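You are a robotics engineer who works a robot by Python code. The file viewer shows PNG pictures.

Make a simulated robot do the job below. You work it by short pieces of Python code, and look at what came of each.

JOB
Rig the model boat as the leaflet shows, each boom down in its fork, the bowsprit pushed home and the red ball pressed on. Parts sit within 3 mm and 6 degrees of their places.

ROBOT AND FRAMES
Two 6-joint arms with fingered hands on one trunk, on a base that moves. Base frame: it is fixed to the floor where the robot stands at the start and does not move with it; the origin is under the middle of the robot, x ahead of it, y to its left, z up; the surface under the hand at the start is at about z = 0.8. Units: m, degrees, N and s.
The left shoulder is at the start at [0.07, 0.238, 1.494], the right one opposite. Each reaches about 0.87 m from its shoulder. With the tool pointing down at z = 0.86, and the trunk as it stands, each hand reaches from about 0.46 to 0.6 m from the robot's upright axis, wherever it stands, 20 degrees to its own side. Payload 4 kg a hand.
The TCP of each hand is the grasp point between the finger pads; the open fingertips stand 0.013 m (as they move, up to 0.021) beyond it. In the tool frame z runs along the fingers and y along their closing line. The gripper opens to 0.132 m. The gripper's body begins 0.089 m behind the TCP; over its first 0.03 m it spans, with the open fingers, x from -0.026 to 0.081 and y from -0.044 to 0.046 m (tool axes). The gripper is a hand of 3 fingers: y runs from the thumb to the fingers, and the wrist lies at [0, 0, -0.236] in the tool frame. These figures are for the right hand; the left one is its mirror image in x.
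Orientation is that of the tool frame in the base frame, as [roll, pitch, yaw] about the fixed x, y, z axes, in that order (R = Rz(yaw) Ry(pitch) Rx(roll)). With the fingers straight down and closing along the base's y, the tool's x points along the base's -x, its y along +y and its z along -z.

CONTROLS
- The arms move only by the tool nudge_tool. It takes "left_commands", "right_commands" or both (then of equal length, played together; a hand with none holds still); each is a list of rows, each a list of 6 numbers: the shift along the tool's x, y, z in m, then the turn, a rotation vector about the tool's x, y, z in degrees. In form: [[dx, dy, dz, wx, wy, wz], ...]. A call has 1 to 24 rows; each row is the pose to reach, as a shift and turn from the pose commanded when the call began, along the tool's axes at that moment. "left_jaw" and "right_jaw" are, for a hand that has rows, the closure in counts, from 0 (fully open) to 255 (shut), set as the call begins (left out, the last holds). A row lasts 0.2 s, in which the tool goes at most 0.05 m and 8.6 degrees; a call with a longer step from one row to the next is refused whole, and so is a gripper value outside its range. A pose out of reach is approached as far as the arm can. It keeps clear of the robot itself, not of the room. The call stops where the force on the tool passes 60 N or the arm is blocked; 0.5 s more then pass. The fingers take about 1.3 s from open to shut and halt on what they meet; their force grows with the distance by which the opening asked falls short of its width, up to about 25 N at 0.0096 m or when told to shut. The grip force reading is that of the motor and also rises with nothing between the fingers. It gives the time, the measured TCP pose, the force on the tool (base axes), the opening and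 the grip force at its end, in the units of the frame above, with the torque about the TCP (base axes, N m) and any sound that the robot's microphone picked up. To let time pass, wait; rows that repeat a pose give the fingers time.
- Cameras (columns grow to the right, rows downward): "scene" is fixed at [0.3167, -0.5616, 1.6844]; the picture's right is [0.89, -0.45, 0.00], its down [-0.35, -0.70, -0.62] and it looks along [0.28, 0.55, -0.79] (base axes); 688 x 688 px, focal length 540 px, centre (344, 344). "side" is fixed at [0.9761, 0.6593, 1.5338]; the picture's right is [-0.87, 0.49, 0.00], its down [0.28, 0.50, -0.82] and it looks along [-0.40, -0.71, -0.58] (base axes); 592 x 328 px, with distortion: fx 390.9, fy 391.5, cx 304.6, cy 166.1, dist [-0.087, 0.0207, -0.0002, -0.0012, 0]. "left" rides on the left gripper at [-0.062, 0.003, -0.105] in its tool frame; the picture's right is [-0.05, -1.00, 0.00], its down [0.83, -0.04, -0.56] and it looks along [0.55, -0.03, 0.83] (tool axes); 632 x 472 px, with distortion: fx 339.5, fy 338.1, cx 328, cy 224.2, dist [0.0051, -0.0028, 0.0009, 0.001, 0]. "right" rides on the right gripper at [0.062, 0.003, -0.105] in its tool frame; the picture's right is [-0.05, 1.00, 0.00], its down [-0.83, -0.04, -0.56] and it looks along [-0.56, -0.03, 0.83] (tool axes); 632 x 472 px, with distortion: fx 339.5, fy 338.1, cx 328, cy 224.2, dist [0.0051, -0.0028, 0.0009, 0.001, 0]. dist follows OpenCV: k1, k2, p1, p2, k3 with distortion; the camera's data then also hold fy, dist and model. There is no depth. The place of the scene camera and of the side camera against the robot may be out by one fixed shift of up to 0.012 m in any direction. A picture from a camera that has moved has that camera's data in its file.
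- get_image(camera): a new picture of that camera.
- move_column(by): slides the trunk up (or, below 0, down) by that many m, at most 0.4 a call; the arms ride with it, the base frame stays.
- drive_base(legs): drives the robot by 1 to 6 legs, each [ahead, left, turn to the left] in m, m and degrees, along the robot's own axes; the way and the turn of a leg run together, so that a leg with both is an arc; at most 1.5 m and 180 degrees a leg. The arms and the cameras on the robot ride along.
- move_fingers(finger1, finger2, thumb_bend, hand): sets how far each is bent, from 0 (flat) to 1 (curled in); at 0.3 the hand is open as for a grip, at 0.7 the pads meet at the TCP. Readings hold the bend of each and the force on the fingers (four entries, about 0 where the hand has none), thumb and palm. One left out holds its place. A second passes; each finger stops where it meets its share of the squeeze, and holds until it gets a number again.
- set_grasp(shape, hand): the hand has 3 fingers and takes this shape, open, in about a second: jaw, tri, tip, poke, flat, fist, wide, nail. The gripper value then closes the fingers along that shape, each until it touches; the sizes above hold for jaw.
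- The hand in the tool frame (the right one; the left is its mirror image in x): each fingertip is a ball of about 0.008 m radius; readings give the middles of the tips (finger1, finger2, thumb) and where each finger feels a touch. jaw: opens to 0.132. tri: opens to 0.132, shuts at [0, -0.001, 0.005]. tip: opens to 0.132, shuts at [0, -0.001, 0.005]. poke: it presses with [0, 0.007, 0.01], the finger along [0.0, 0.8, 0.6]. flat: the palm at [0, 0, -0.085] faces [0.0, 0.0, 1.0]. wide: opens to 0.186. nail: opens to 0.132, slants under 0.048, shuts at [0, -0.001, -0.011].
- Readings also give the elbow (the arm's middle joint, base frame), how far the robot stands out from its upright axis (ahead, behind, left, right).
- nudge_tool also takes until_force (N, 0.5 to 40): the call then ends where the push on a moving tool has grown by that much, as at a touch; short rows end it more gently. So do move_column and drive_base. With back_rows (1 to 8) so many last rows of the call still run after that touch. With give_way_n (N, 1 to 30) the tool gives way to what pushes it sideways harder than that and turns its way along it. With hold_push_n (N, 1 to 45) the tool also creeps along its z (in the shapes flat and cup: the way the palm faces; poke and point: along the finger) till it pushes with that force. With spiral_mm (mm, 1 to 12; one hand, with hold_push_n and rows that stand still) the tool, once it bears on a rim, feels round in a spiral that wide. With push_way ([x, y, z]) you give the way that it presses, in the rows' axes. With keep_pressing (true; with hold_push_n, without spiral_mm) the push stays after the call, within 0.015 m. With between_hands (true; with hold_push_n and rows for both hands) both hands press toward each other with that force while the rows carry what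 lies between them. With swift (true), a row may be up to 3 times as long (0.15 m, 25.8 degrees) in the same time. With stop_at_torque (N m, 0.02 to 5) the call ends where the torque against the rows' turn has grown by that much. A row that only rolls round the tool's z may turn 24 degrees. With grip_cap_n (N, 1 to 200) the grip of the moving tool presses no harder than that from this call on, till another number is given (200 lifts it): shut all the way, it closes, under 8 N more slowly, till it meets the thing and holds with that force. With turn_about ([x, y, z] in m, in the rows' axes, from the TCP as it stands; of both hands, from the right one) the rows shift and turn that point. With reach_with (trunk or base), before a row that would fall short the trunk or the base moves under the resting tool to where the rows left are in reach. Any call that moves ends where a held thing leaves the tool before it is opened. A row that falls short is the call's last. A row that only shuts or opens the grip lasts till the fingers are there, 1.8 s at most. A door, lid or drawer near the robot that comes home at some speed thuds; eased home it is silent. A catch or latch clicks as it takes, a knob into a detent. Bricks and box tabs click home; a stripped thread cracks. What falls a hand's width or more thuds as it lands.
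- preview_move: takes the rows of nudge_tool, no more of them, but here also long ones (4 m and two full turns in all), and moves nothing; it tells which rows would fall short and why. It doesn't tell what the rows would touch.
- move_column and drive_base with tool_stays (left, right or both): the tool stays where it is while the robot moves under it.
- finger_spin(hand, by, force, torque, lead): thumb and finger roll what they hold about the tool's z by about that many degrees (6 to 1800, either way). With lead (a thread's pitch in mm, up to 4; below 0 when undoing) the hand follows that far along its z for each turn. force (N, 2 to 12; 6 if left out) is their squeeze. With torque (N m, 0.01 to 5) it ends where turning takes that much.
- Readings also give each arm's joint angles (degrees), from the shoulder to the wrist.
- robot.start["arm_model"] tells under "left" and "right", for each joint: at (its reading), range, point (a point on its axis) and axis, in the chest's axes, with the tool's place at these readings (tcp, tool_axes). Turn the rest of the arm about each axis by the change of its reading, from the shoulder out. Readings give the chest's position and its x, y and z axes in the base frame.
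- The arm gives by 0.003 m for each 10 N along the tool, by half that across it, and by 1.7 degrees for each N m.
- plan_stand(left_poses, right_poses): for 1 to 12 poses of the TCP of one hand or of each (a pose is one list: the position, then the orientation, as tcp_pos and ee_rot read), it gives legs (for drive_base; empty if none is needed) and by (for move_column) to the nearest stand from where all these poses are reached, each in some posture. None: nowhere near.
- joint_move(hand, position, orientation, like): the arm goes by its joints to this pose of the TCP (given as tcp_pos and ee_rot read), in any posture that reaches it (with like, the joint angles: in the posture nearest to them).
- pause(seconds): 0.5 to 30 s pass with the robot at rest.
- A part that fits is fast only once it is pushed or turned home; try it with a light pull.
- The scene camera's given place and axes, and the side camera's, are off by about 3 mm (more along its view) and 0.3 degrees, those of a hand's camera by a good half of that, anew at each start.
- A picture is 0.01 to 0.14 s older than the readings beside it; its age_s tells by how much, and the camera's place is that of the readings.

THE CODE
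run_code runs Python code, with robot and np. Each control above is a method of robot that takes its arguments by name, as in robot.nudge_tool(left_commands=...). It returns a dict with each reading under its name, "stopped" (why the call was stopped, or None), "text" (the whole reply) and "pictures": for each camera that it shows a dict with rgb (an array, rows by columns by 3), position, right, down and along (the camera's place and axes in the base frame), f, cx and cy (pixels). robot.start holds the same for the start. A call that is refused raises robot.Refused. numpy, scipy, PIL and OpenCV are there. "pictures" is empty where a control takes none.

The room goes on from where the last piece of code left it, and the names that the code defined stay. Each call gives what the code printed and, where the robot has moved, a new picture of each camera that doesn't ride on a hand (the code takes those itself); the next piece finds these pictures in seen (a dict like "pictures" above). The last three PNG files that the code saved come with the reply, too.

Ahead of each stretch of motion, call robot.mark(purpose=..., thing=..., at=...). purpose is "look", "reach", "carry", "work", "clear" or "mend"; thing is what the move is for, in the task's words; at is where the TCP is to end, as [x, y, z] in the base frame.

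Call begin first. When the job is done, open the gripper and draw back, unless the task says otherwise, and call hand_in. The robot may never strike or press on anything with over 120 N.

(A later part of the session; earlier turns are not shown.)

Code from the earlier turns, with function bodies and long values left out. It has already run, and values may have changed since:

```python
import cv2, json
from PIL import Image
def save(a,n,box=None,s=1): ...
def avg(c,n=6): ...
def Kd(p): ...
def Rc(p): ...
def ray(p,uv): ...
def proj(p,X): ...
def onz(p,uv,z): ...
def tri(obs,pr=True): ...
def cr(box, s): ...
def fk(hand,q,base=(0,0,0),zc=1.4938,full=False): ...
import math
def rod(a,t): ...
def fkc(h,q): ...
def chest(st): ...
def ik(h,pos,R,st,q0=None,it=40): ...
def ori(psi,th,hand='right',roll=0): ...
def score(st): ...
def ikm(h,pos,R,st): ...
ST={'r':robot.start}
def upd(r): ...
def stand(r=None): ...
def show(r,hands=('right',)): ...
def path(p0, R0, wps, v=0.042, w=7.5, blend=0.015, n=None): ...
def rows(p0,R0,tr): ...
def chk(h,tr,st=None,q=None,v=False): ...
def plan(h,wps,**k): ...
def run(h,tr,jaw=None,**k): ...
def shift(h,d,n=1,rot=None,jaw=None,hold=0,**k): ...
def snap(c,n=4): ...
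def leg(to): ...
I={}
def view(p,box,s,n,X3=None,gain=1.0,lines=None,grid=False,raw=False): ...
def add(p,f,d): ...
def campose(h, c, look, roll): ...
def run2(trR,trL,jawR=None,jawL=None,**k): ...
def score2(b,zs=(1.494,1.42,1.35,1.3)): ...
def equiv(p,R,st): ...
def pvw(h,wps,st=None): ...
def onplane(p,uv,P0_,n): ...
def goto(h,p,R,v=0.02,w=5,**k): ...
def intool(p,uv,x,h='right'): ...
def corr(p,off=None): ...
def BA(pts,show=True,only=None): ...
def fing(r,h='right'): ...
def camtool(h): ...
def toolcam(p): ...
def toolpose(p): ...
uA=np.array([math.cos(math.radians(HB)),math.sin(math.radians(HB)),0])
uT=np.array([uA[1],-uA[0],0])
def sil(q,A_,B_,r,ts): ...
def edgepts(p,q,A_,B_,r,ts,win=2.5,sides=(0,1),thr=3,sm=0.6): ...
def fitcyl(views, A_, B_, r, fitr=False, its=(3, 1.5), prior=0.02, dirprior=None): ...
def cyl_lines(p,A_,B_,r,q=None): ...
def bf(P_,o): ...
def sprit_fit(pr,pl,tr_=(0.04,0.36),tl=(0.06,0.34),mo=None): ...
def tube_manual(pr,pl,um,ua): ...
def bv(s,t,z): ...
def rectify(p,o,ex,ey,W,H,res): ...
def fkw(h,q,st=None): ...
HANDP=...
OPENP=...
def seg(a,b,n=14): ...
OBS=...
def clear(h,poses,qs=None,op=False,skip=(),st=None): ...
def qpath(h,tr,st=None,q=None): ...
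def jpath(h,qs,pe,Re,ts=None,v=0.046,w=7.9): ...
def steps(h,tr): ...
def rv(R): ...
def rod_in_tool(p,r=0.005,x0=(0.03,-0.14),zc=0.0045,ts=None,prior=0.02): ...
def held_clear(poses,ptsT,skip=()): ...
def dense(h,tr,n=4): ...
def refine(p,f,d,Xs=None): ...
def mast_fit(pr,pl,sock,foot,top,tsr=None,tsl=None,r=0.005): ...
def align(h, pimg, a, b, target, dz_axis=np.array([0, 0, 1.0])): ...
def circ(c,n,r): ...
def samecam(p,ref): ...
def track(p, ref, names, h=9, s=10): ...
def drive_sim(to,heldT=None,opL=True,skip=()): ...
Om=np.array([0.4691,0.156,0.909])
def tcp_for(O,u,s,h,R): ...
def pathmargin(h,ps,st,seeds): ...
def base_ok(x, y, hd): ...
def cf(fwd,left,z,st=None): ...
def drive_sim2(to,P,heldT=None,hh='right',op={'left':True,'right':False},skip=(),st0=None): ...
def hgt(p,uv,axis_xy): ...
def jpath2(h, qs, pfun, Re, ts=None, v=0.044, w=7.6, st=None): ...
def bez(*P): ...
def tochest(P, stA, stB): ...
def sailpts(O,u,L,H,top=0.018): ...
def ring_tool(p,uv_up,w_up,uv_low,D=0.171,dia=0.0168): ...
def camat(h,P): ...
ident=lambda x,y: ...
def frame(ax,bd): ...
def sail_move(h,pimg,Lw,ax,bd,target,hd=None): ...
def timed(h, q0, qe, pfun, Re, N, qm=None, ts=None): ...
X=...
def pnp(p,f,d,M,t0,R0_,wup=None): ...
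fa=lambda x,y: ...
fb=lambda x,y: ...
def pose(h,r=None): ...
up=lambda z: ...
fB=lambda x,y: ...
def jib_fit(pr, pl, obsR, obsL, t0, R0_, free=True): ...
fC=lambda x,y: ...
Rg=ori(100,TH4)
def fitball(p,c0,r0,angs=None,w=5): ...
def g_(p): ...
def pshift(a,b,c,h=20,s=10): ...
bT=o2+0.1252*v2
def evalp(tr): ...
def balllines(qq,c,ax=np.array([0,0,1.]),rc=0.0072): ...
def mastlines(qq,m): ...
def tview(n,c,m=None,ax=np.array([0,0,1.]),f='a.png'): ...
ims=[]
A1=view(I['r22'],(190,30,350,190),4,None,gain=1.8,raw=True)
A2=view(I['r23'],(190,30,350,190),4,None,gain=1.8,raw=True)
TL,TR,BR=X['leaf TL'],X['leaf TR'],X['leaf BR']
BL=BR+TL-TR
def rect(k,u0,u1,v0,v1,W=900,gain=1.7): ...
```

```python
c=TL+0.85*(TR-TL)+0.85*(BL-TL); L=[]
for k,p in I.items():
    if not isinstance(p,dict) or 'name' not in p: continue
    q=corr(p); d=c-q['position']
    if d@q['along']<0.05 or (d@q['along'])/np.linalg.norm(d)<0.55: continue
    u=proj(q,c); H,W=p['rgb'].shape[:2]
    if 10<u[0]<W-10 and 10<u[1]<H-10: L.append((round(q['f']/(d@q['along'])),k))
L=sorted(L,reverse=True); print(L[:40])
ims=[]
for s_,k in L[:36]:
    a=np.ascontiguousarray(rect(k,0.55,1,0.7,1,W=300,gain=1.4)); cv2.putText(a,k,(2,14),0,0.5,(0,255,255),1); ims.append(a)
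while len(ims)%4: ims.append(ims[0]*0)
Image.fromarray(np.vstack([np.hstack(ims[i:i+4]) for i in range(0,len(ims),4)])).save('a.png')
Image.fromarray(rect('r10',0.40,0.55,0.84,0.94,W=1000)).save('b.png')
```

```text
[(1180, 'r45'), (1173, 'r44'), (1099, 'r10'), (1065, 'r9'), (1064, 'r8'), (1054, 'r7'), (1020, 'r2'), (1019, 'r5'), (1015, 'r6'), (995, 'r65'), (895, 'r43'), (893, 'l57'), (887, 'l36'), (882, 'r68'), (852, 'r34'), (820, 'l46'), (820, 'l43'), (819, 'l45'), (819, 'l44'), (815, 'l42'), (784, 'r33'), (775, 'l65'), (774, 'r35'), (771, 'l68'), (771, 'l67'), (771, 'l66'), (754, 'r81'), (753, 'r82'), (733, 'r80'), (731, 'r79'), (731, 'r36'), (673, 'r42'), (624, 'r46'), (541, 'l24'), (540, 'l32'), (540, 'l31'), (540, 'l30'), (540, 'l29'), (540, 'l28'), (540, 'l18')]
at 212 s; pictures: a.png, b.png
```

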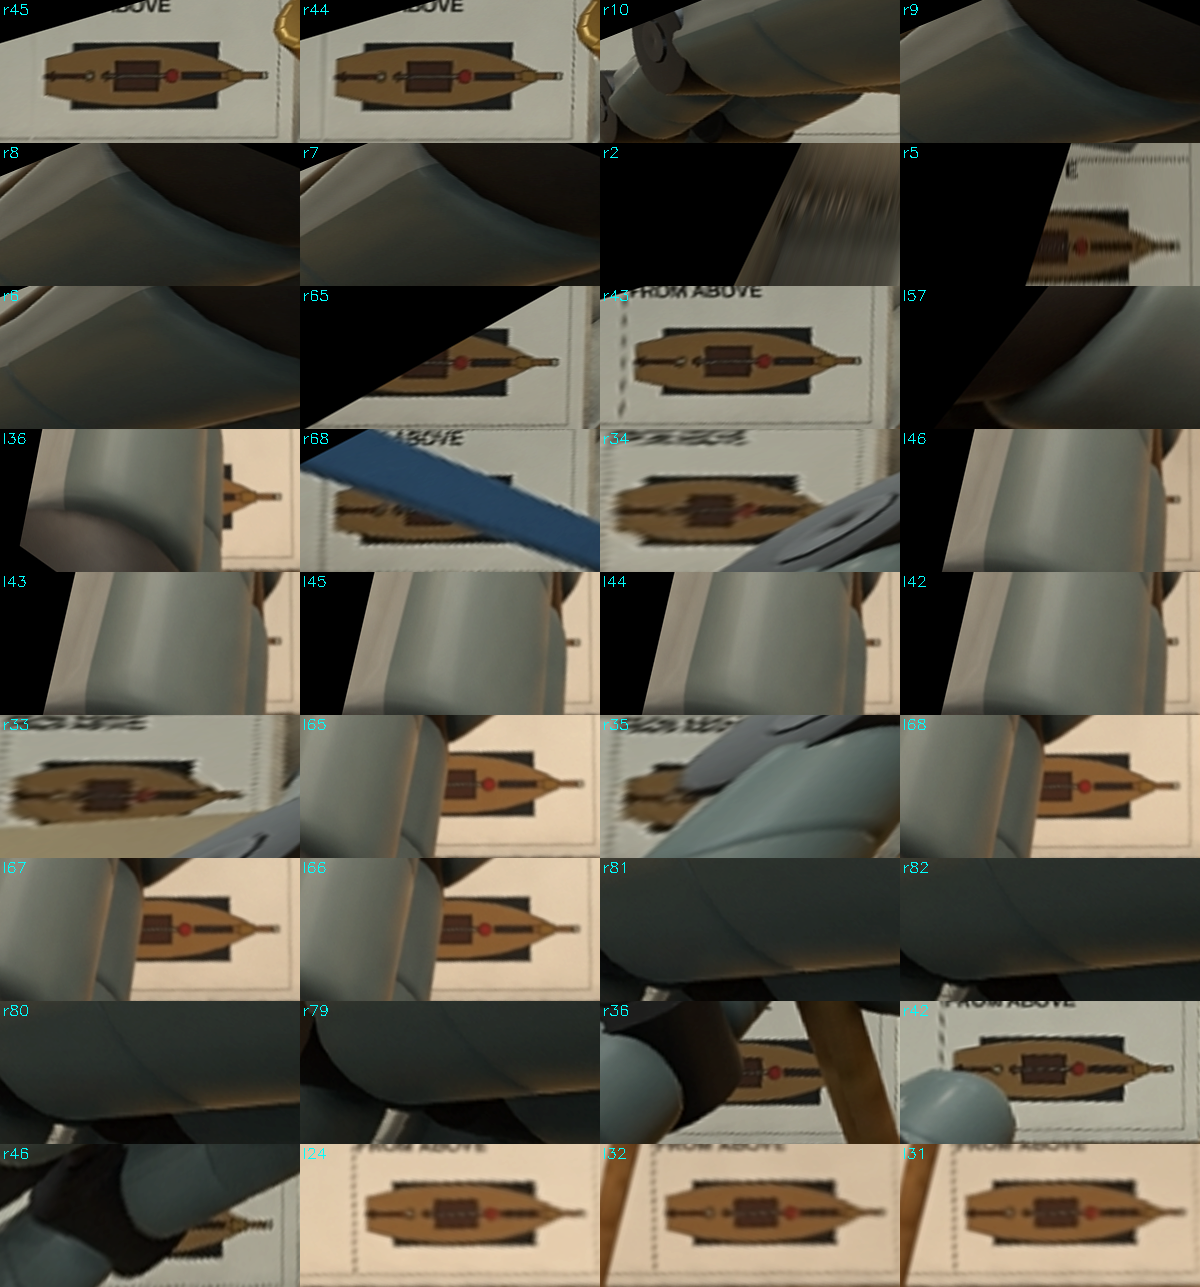

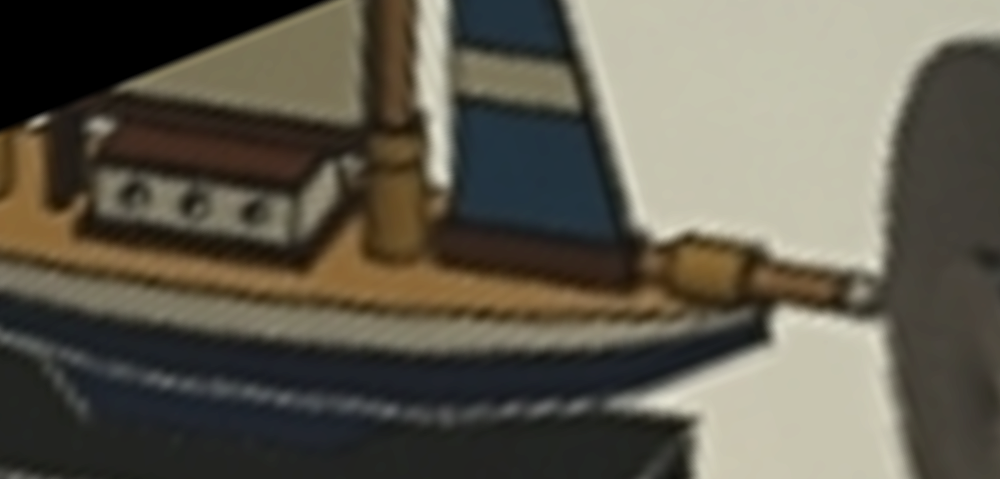

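```python
Image.fromarray(rect('r44',0.59,0.96,0.78,0.94,W=1500,gain=1.9)).save('a.png')
def top(k,z,s0=-0.14,s1=0.06,W=1200,t=0.02,gain=1.7):
    p=I[k]; q=corr(p); H=int(W*2*t/(s1-s0))
    S,T_=np.meshgrid(np.linspace(s1,s0,W),np.linspace(t,-t,H))
    P3=np.array([Om[0],Om[1],z])+S[...,None]*uA+T_[...,None]*uT
    uv=proj(q,P3.reshape(-1,3)).reshape(H,W,2).astype(np.float32)
    return np.clip(cv2.remap(p['rgb'],uv[...,0],uv[...,1],cv2.INTER_CUBIC).astype(float)*gain,0,255).astype(np.uint8)
Image.fromarray(np.vstack([top(k,0.891,-0.16,0.04) for k in ('r23','r79','r82')])).save('b.png')
print(uA,uT)
for k in ('slotAN','slotFN','oFN','tubeA','forkA1','forkM1','sock miz','stern c'): print(k,((X[k]-Om)@uA*1000).round(1),((X[k]-Om)@uT*1000).round(1),X[k][2])
```

```text
[-0.229   0.9734  0.    ] [0.9734 0.229  0.    ]
slotAN -15.3 -5.2 0.8944764681461479
slotFN -72.2 -5.0 0.8942327233978774
oFN -72.6 -5.1 0.8935000000000001
tubeA -84.6 0.1 0.8896115510314058
forkA1 179.9 6.6 0.9188120715710809
forkM1 97.4 6.2 0.9188276561860285
sock miz 123.4 -0.1 0.9092528740169376
stern c 190.5 24.6 0.8776067395353297
at 212 s; pictures: a.png, b.png
```

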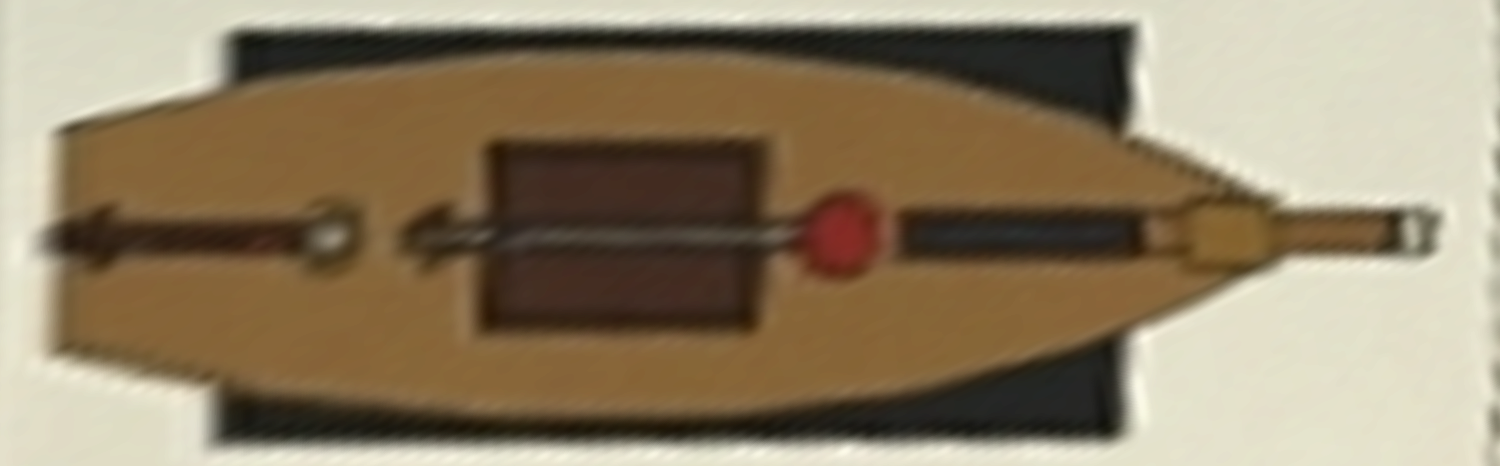

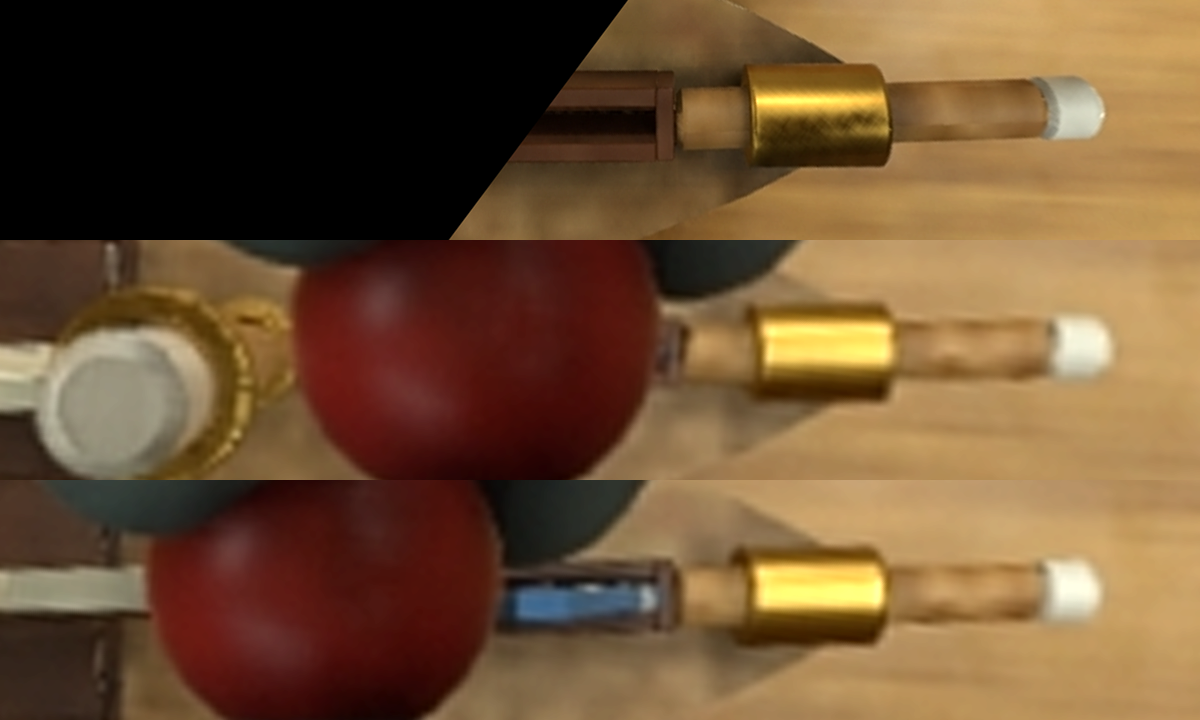

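```python
print(HANDP,OPENP)
tipW=np.array([Om[0],Om[1],0.889])-0.1432*uA+0.001*uT; print('sprit tip',tipW)
# triangulate the tip from the left, side and right pictures
for k in ('l82','d82','r82','l75'):
    print(k,proj(corr(I[k]),tipW))
ims=[]
for k in ('l82','d82','r82'):
    qq=corr(I[k]); u=proj(qq,tipW+0.02*uA).astype(int)
    ims.append(view(I[k],(u[0]-30,u[1]-30,u[0]+30,u[1]+30),8,None,gain=1.4,X3=[tipW],lines=list(sil(qq,tipW,tipW+0.07*uA+[0,0,0.002],0.005,np.linspace(0,1,3)))))
Image.fromarray(np.hstack(ims)).save('a.png')
```

```text
[((0, 0, 0.005), 0.012), ((0.012, 0.03, -0.015), 0.012), ((-0.012, 0.03, -0.015), 0.012), ((0, -0.035, -0.015), 0.012), ((0.012, 0.048, -0.048), 0.016), ((-0.012, 0.048, -0.048), 0.016), ((0, -0.05, -0.046), 0.016), ((0, 0, -0.115), 0.048), ((0.066, 0.003, -0.11), 0.022), ((0, 0, -0.17), 0.045), ((0, 0, -0.236), 0.068), ((-0.04, 0, -0.115), 0.02), ((0.012, 0.04, -0.08), 0.014), ((-0.012, 0.04, -0.08), 0.014), ((0, -0.04, -0.08), 0.014)] [((0.012, 0.074, 0.005), 0.01), ((-0.012, 0.074, 0.005), 0.01), ((0, -0.075, 0.004), 0.01), ((0.012, 0.066, -0.04), 0.016), ((-0.012, 0.066, -0.04), 0.016), ((0, -0.068, -0.04), 0.016)]
sprit tip [0.5029 0.0168 0.889 ]
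l82 [395.2508 255.5917]
d82 [340.4315 189.6125]
r82 [345.3344 305.5554]
l75 [395.2505 255.591 ]
at 212 s; pictures: a.png
```

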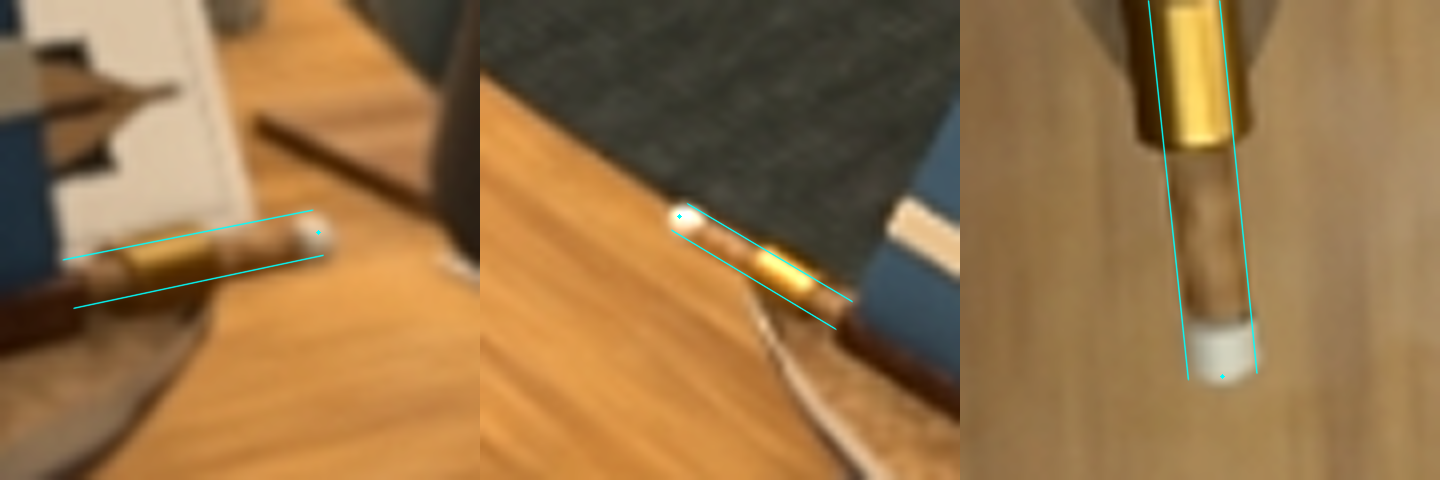

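```python
import linecache,re
fn=bv.__code__.co_filename; print(fn, snap.__code__.co_filename, fitball.__code__.co_filename)
m=re.search(r'(\d+)(?!.*\d)',fn)
for i in range(1,160):
    src=''.join(linecache.getlines(fn[:m.start()]+str(i)+fn[m.end():]))
    if "I['r22']=" in src or "I['r23']=" in src: print('----',i); print(src)
```

```text
code44 code9 code173
---- 48

p1=pose('right')[0]
r=shift('right',bv(11,0,0),n=11,until_force=4); fing(r); print(bf(pose('right')[0],p1))
print([l for l in r['text'].split('\n') if not l.startswith(('left_','right_','chest','robot','stands','trunk'))])
I['r22']=snap('right',6); I['l22']=snap('left',8)
view(I['r22'],(130,0,450,280),4,'a.png',None,1.5)
view(I['l22'],(290,290,410,350),11,'b.png',None,1.5)

---- 49

robot.mark(purpose='clear',thing='bowsprit',at=[0.495,0.02,0.94])
r=upd(robot.set_grasp(shape='jaw',hand='right')); show(r)
I['r23']=snap('right',6); I['l23']=snap('left',8)
O=np.array([*X['sock main'][:2],0])
c=corr(I['r23'])
view(I['r23'],(130,0,450,280),4,'a.png',None,1.5)
view(I['l23'],(290,290,410,350),11,'b.png',None,1.5)
mt=X['main top']; mh=X['main holder top']; print(mt,mh)
zg=0.99; mg=mh+(mt-mh)*(zg-mh[2])/(mt[2]-mh[2]); Rm=ori(10,5)
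pm=mg-Rm[:,2]*0.004; print(pm)
p0,R0=pose('right')
tr=plan('right',[(p0+[0.002,-0.01,0.05],R0),((0.53,-0.20,0.985),ori(40,50)),((0.60,-0.37,1.0),ori(12,12)),(pm-Rm[:,2]*0.04,Rm)],blend=0.02); chk('right',tr,v=True)
print(robot.preview_move(right_commands=rows(*pose('right'),tr+[(pm,Rm)]))['text'])
at 212 s; pictures: none, as the robot has not moved
```

```python
p0,R0=pose('right')
pw=p0+np.array([0.035,-0.012,0.028])
tr=[(p0,R0)]+plan('right',[(p0-0.022*R0[:,2],R0),(pw,R0)],v=0.018,w=5,blend=0.008)
print(np.array([t[0] for t in tr])); chk('right',tr); s=pvw('right',tr); print(s)
# finger clearance to the ball along the way
Bc=p0+R0@bT
for P_,R_ in dense('right',tr)[::2]:
    tp=P_+np.array([[0.012,0.033,0.005],[-0.012,0.033,0.005],[0,-0.033,0.004]])@R_.T
    print((np.linalg.norm(tp-Bc,axis=1)*1000-17.5).round(),end=' ')
if 'short' not in s:
    robot.mark(purpose='clear',thing='red ball',at=[float(v) for v in pw])
    r=run('right',tr,jaw=165); fing(r); print(r.get('heard'))
    I['r83']=snap('right'); I['l83']=snap('left'); I['d83']=snap('side'); samecam(I['l83'],I['l70'])
    tview('83',None,f='a.png')
    Image.fromarray(np.clip(I['r83']['rgb']*1.3,0,255).astype(np.uint8)).resize((1264,944),Image.LANCZOS).save('b.png')
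```

```text
[[0.466  0.1608 1.1415]
 [0.4665 0.1579 1.1482]
 [0.4703 0.1529 1.1595]
 [0.4818 0.1506 1.1649]
 [0.496  0.1493 1.1683]
 [0.501  0.1488 1.1695]]
right 6 margins [23, 23, 22, 24, 26, 27] maxstep 5 q end [ -2.  63.   0. 117.  75. -78.  64.] elbow [ 0.4052 -0.2408  1.3459] wrist [0.5153 0.0537 1.3855]
every row is in reach
[15. 15. 18.] [15. 15. 18.] [15. 15. 19.] [15. 16. 19.] [17. 18. 19.] [21. 21. 21.] [26. 27. 20.] [32. 33. 18.] [38. 40. 17.] [45. 47. 16.] [50. 52. 16.] [52. 54. 17.] t 214.9 stopped: None base [-0.0586, 0.0189, 50.4] chest z 1.4912
  right [0.5042, 0.1461, 1.1683] [-179.8, -24.0, 99.9] F [1.2, -0.2, 0.5] M [-0.03, 0.01, -0.01] w 0.0483 g 0.1 q [-1.0, 60.9, 0.0, 116.4, 73.7, -80.1, 63.9]
  tips [[0.0112, 0.032, 0.0049], [-0.0118, 0.0306, 0.0049], [0.0, -0.0331, 0.0042]] touch None ff [0.0, 0.1, 0.0, 0.1, 0.0, 0.0] bend [0.56, 0.56, 0.56]
None
at 215 s; pictures: scene, side, a.png, b.png
```

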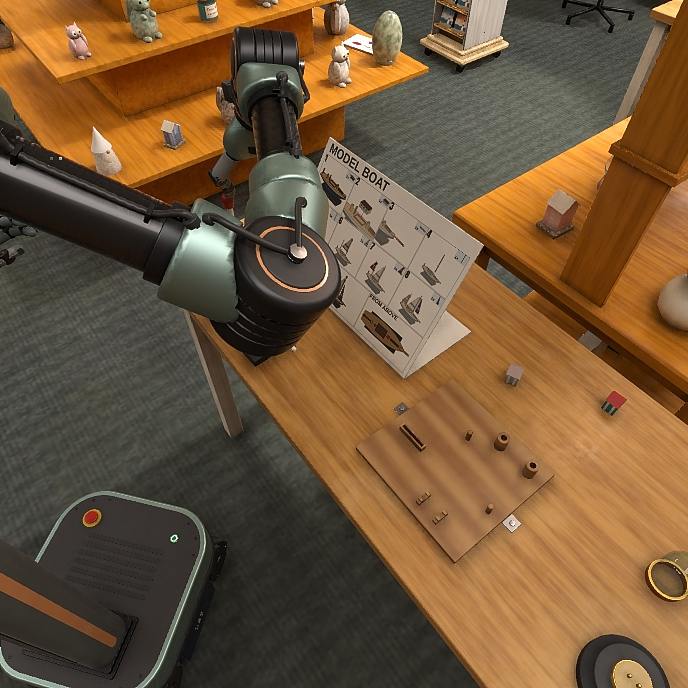

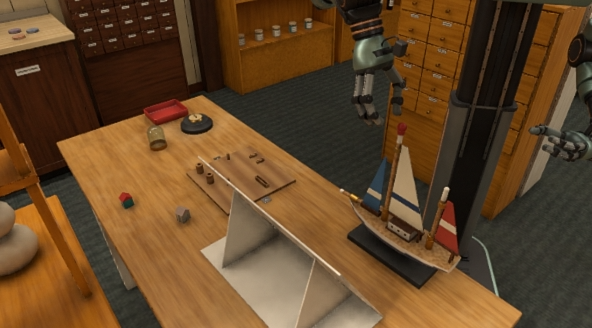

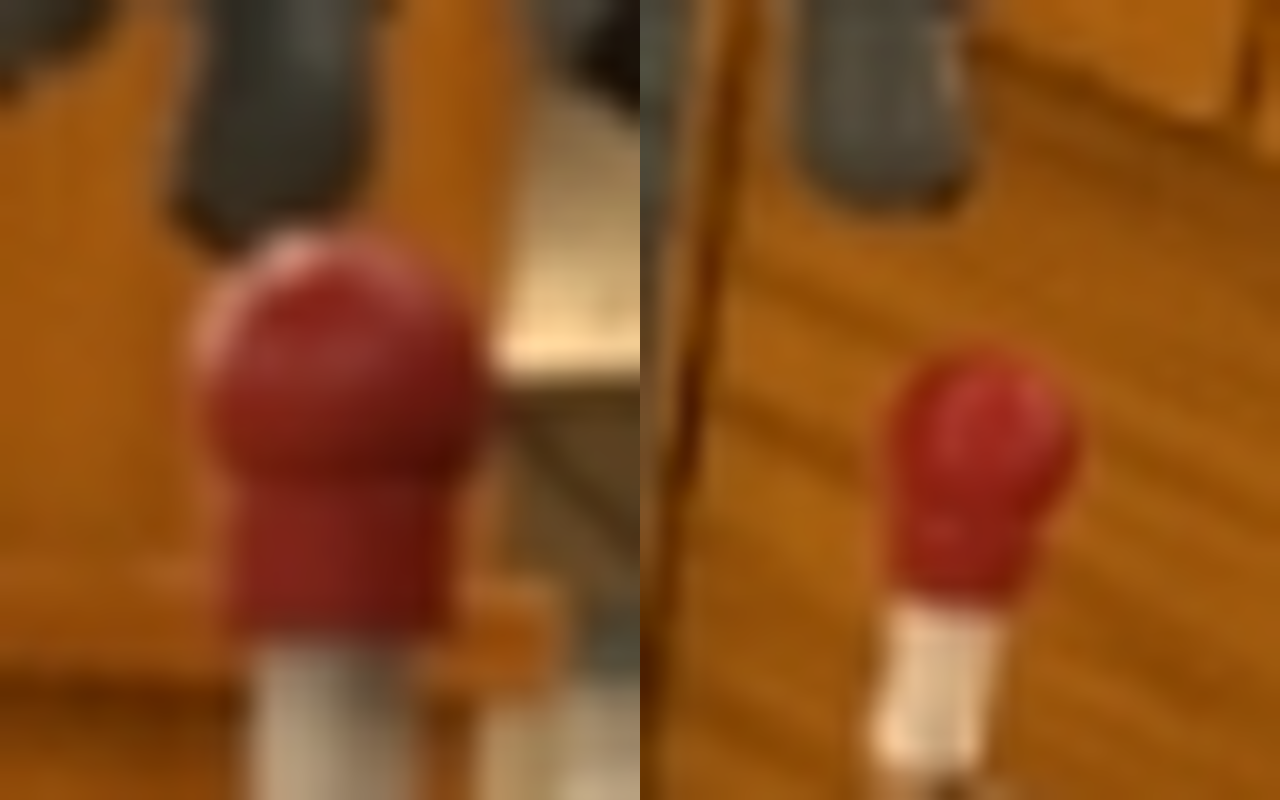

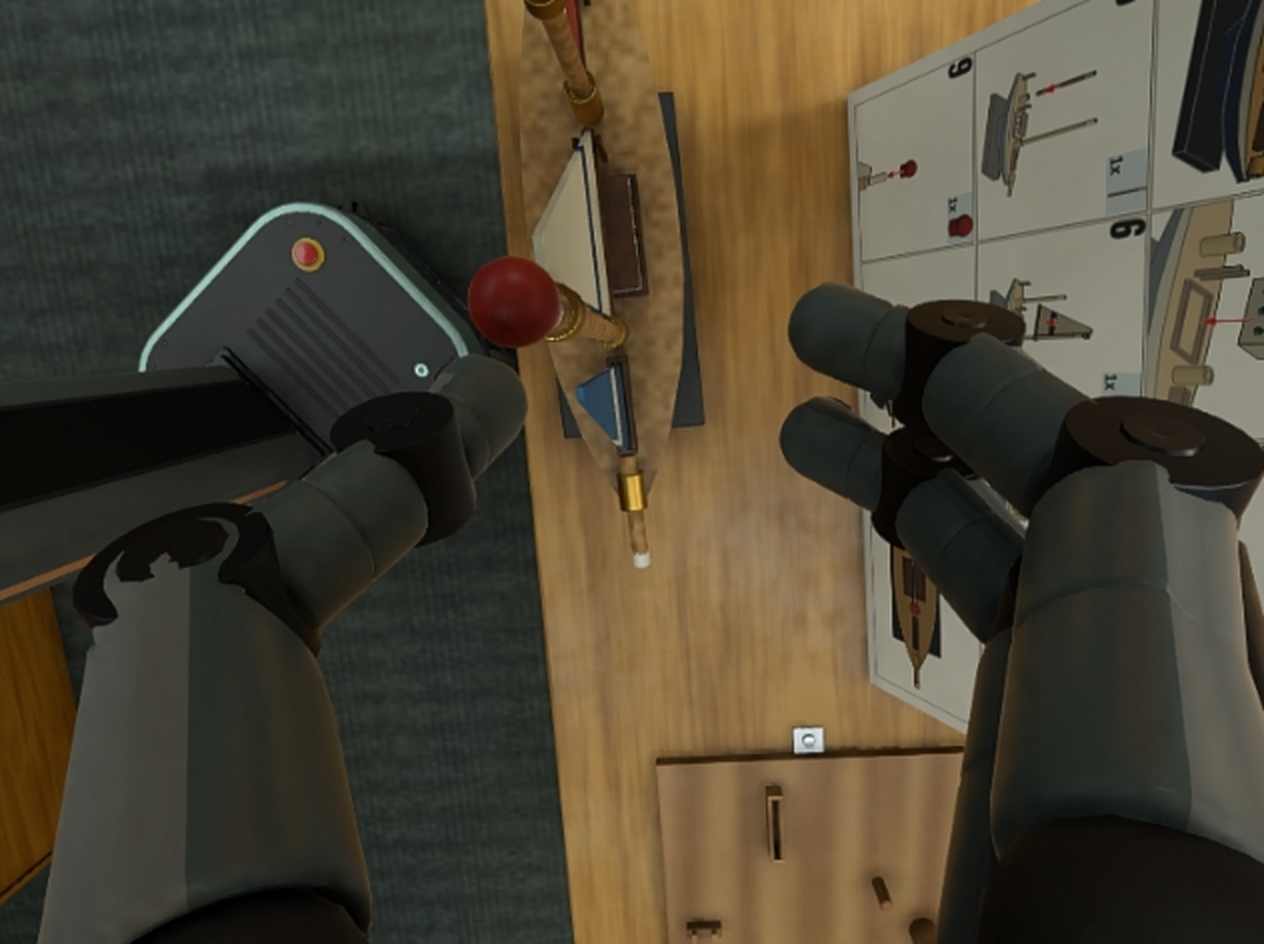

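```python
OBS['ball']=np.array([[0.4675,0.162,1.14]])+0.006*np.r_[np.eye(3),-np.eye(3)]
Rp=ori(103.2,64); f1=np.array([0.012,0.0085,0.005])
ppre=tipW-(0.008+0.010)*uA-Rp@f1; print('pre',ppre)
q00=np.array(ST['r']['right_joint angles'],float); st=stand()
for w1,w2 in [((0.548,0.095,1.11),(0.54,-0.005,0.94)),((0.545,0.10,1.11),(0.53,-0.01,0.93)),((0.54,0.10,1.10),(0.525,-0.012,0.92)),((0.55,0.10,1.12),(0.55,0.0,0.95))]:
    tr=plan('right',[(np.array(w1),Rg),(np.array(w2),Rp),(ppre,Rp)],v=0.04,w=5,blend=0.022)
    m,mj,qs=evalp(tr); print(w1,w2,len(tr),round(m),round(mj),qs[:,1].max().round(),qs[-1].round())
    td=dense('right',tr); clear('right',td,qpath('right',td),st=stand()); print(pvw('right',tr))
ppush=ppre+0.018*uA
q,m,js=ik('right',ppush,Rp,st,qs[-1]); print(q.round(),m); clear('right',[(ppush,Rp)],[q],st=st)
```

```text
pre [ 0.5017 -0.0153  0.8882]
(0.548, 0.095, 1.11) (0.54, -0.005, 0.94) 11 30 7 72.0 [-23.  47.   0.  79.  81. -51.  10.]
  clear mm {'mainsail': (50, 4, 0), 'boat': (10, 39, 0), 'ball': (26, 0, 0), 'mainmast': (34, 0, 0), 'sprit': (14, 41, 0), 'table': (63, 43, 0)}
every row is in reach
(0.545, 0.1, 1.11) (0.53, -0.01, 0.93) 10 31 8 70.0 [-23.  47.   0.  79.  81. -51.  10.]
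  clear mm {'mainsail': (49, 4, 0), 'jib': (68, 13, 3), 'boat': (10, 35, 0), 'ball': (25, 0, 0), 'mainmast': (34, 0, 0), 'sprit': (14, 37, 0), 'table': (63, 39, 0)}
every row is in reach
(0.54, 0.1, 1.1) (0.525, -0.012, 0.92) 10 30 8 68.0 [-23.  47.   0.  79.  81. -51.  10.]
  clear mm {'mainsail': (46, 7, 3), 'jib': (61, 13, 3), 'boat': (10, 35, 0), 'ball': (25, 0, 0), 'mainmast': (33, 0, 0), 'sprit': (14, 37, 0), 'table': (63, 39, 0)}
every row is in reach
(0.55, 0.1, 1.12) (0.55, 0.0, 0.95) 11 31 7 72.0 [-23.  47.   0.  79.  81. -51.  10.]
  clear mm {'mainsail': (53, 3, 0), 'boat': (9, 39, 0), 'ball': (26, 0, 0), 'mainmast': (35, 0, 0), 'sprit': (13, 40, 0), 'table': (63, 43, 0)}
every row is in reach
[-21.  45.   0.  80.  77. -52.  13.] 44.72226772719574
  clear mm {'boat': (0, 0, 0), 'sprit': (-1, 0, 0), 'table': (63, 0, 0)}
at 215 s; pictures: scene, side
```

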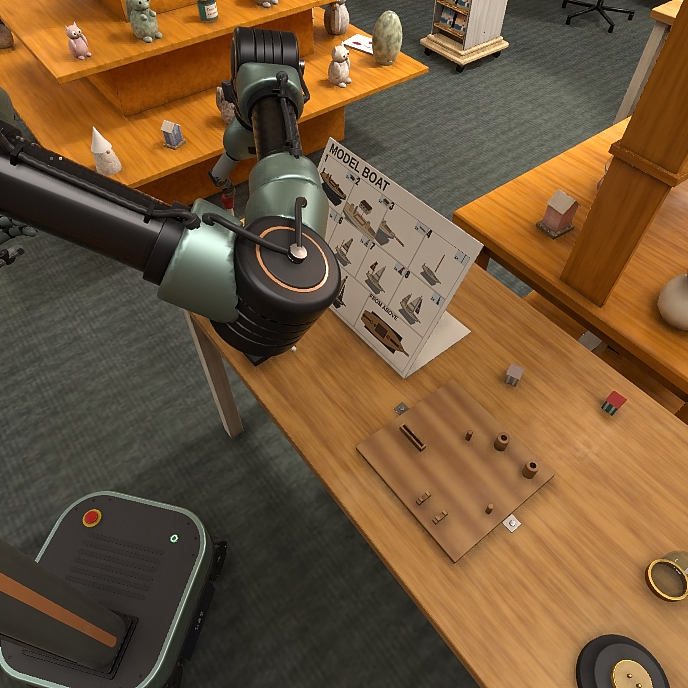

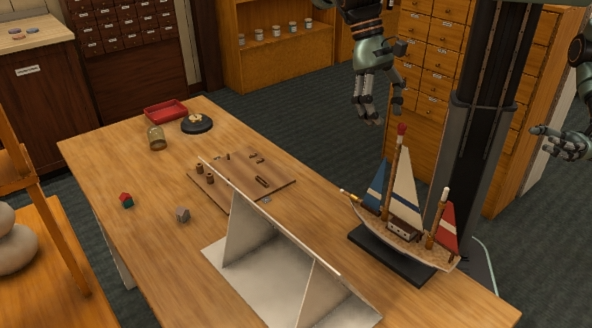

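```python
ppre=tipW-(0.008+0.011)*uA-Rp@f1
tr=plan('right',[(np.array((0.548,0.098,1.115)),Rg),(np.array((0.536,-0.016,0.93)),Rp),(ppre,Rp)],v=0.038,w=5,blend=0.02)
m,mj,qs=evalp(tr); print(len(tr),m,mj); s=pvw('right',tr); print(s)
if 'short' not in s and m>15:
    robot.mark(purpose='reach',thing='bowsprit',at=[float(v) for v in ppre])
    r=run('right',tr,jaw=255,grip_cap_n=18); fing(r); print(r.get('heard'))
    I['r84']=snap('right'); I['l84']=snap('left'); I['d84']=snap('side'); samecam(I['l84'],I['l70'])
    p0,R0=pose('right'); F1=p0+R0@np.array(r['right_fingertips'][0]); print('finger1',F1,'rel tip',bf(F1,tipW))
    def sview(n,F1,f):
        ims=[]
        for k in ('l','d'):
            qq=corr(I[k+n]); u=proj(qq,tipW).astype(int)
            ims.append(view(I[k+n],(u[0]-22,u[1]-26,u[0]+22,u[1]+18),15,None,gain=1.4,X3=[tipW],lines=[circ(F1,F1-qq['position'],0.008),np.array([tipW+0.04*uA,tipW-0.04*uA])]))
        Image.fromarray(np.hstack(ims)).save(f)
    sview('84',F1,'a.png')
    qq=corr(I['r84']); view(I['r84'],(250,20,450,260),4,'b.png',gain=1.5,X3=[tipW],lines=[circ(F1,F1-qq['position'],0.008),np.array([tipW+0.04*uA,tipW-0.04*uA])])
```

```text
11 30.41530743544321 7.403471527314469
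every row is in reach
t 217.5 stopped: None base [-0.0586, 0.0189, 50.4] chest z 1.4918
  right [0.5006, -0.0172, 0.8881] [179.7, -25.7, 103.4] F [-0.3, 0.5, -0.9] M [-0.01, 0.03, 0.0] w 0.0 g 0.0 q [-23.0, 46.1, 0.0, 79.6, 79.4, -50.7, 11.3]
  tips [[0.0123, 0.0113, 0.0047], [-0.0124, 0.0057, 0.0046], [0.0004, -0.0047, 0.0047]] touch None ff [0.0, 0.0, 0.0, 0.0, 0.0, 0.0] bend [0.68, 0.71, 0.7]
None
finger1 [ 0.5086 -0.0018  0.8893] rel tip [-19.48   1.29   0.25]
at 217 s; pictures: scene, side, a.png, b.png
```

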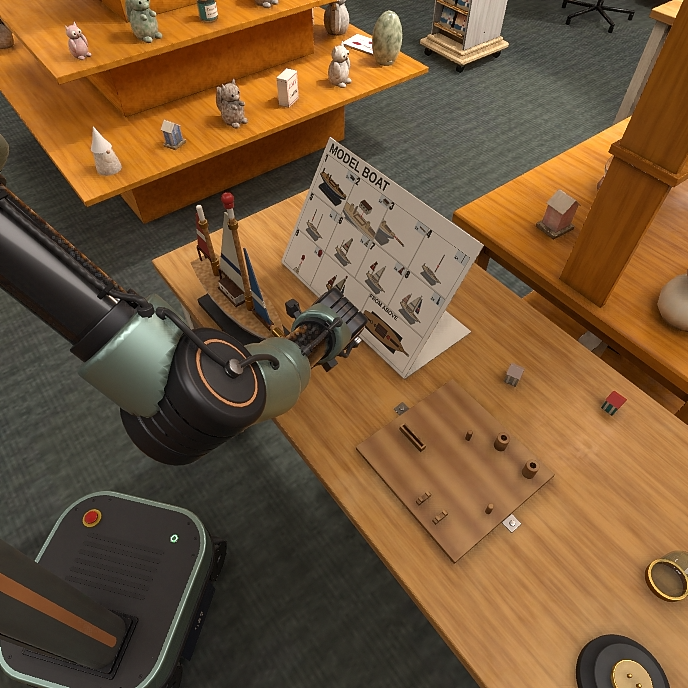

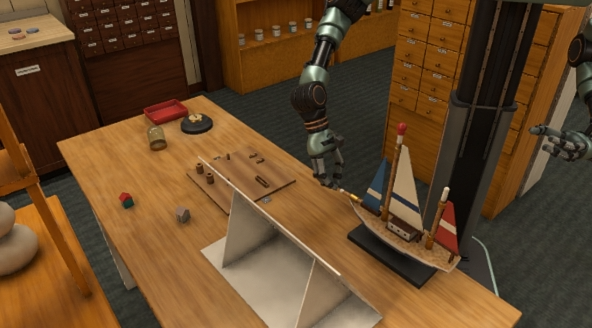

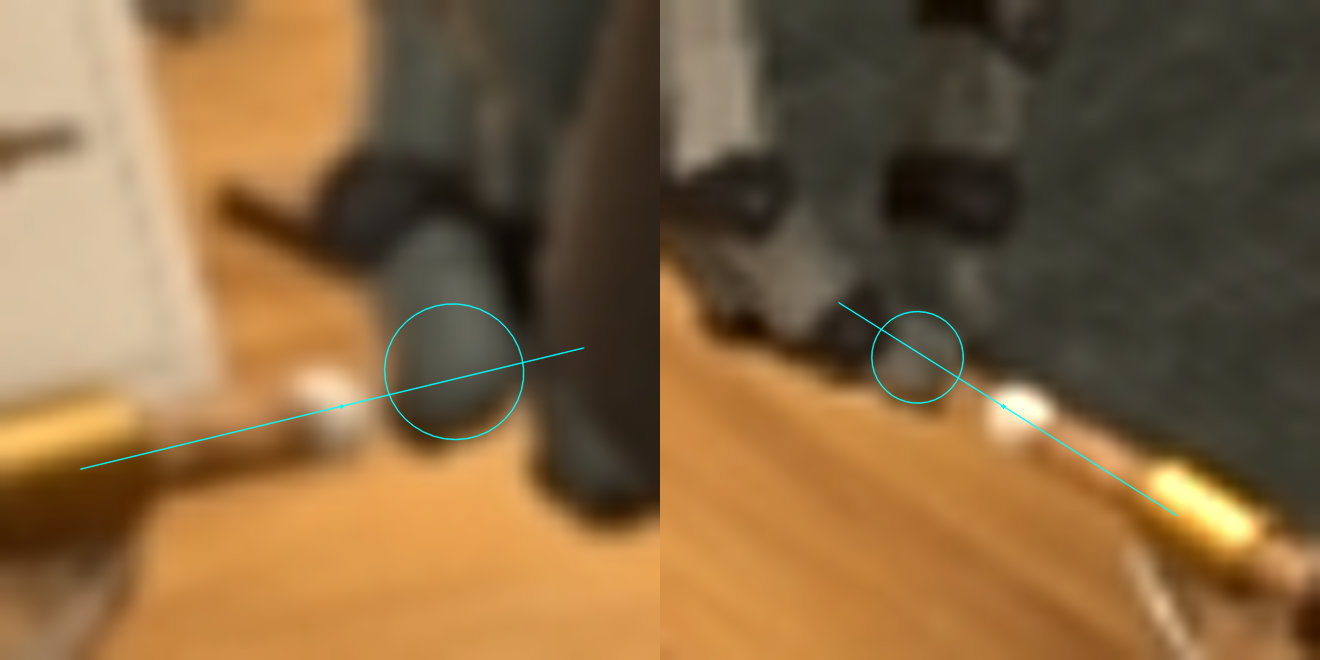

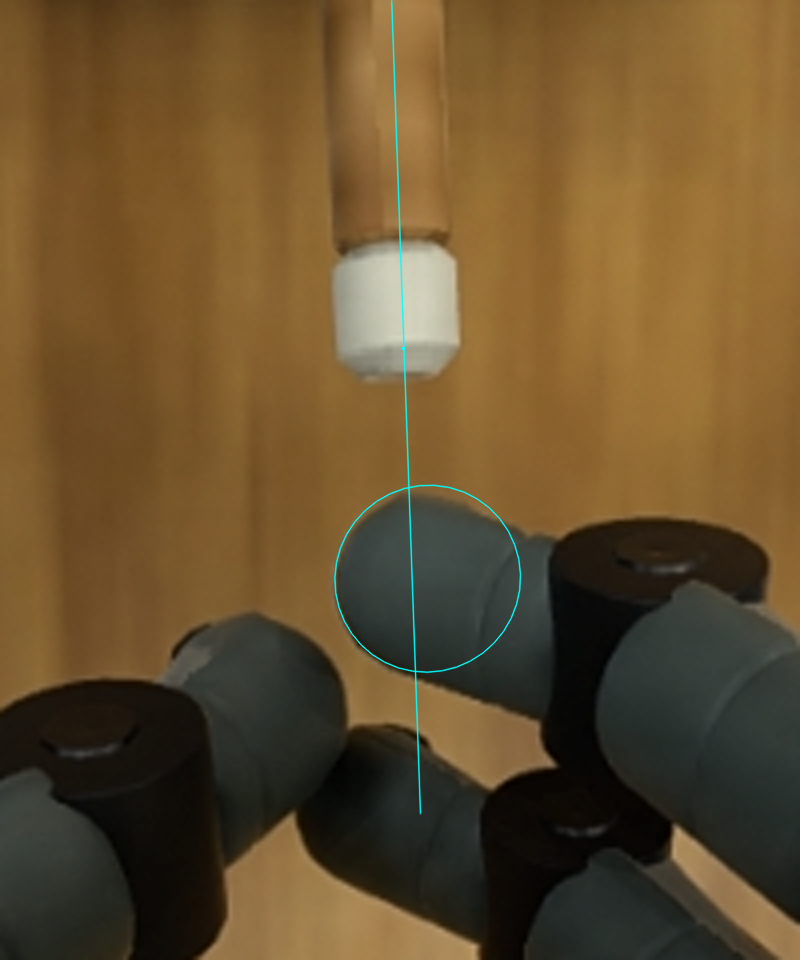

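```python
p0,R0=pose('right'); pC=p0.copy()
ss=[4,8,10,11.2,12.4,13.6,14.8,16,17.2,18.4,19.6]
tr=[(p0+bv(s_,-1.1*min(1,s_/8),0),R0) for s_ in ss]
robot.mark(purpose='work',thing='bowsprit',at=[float(v) for v in p0+bv(12,-1.1,0)])
r=run('right',tr,until_force=11); fing(r); print('heard',r.get('heard'),'moved',bf(pose('right')[0],pC))
I['r85']=snap('right'); I['l85']=snap('left'); I['d85']=snap('side'); samecam(I['l85'],I['l70'])
Image.fromarray(np.hstack([view(I[k],(260,0,440,240),4,None,gain=1.5,raw=True) for k in ('r84','r85')])).save('a.png')
Image.fromarray(np.vstack([view(I[k],(300,230,440,330),6,None,gain=1.4,raw=True) for k in ('l84','l85')])).save('b.png')
for c in [(370,237),(432,280),(425,215),(401,130)]: print(c,pshift(I['d84'],I['d85'],c,h=8))
```

```text
t 220.2 stopped: stopped in row 11 (right hand): the force on the tool changed by as much as was asked; the commanded pose now lies on the row's line, as far along as the tool got base [-0.0586, 0.019, 50.4] chest z 1.4918
  right [0.4966, -0.0056, 0.8893] [179.9, -25.3, 103.1] F [-0.2, -3.9, 0.2] M [-0.01, -0.01, -0.04] w 0.0 g 17.9 q [-22.3, 44.8, 0.0, 81.3, 75.7, -51.6, 14.6]
  tips [[0.0122, 0.004, 0.0038], [-0.0113, 0.0017, 0.0052], [-0.0003, -0.0012, 0.0022]] touch None ff [0.0, 0.1, 0.0, 0.0, 0.0, 0.0] bend [0.72, 0.72, 0.7]
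heard None moved [12.21 -1.24  1.2 ]
(370, 237) (array([0., 0.]), 0.999)
(432, 280) (array([0. , 0.1]), 0.999)
(425, 215) (array([ 0. , -0.1]), 0.995)
(401, 130) (array([0., 0.]), 0.996)
at 220 s; pictures: scene, side, a.png, b.png
```

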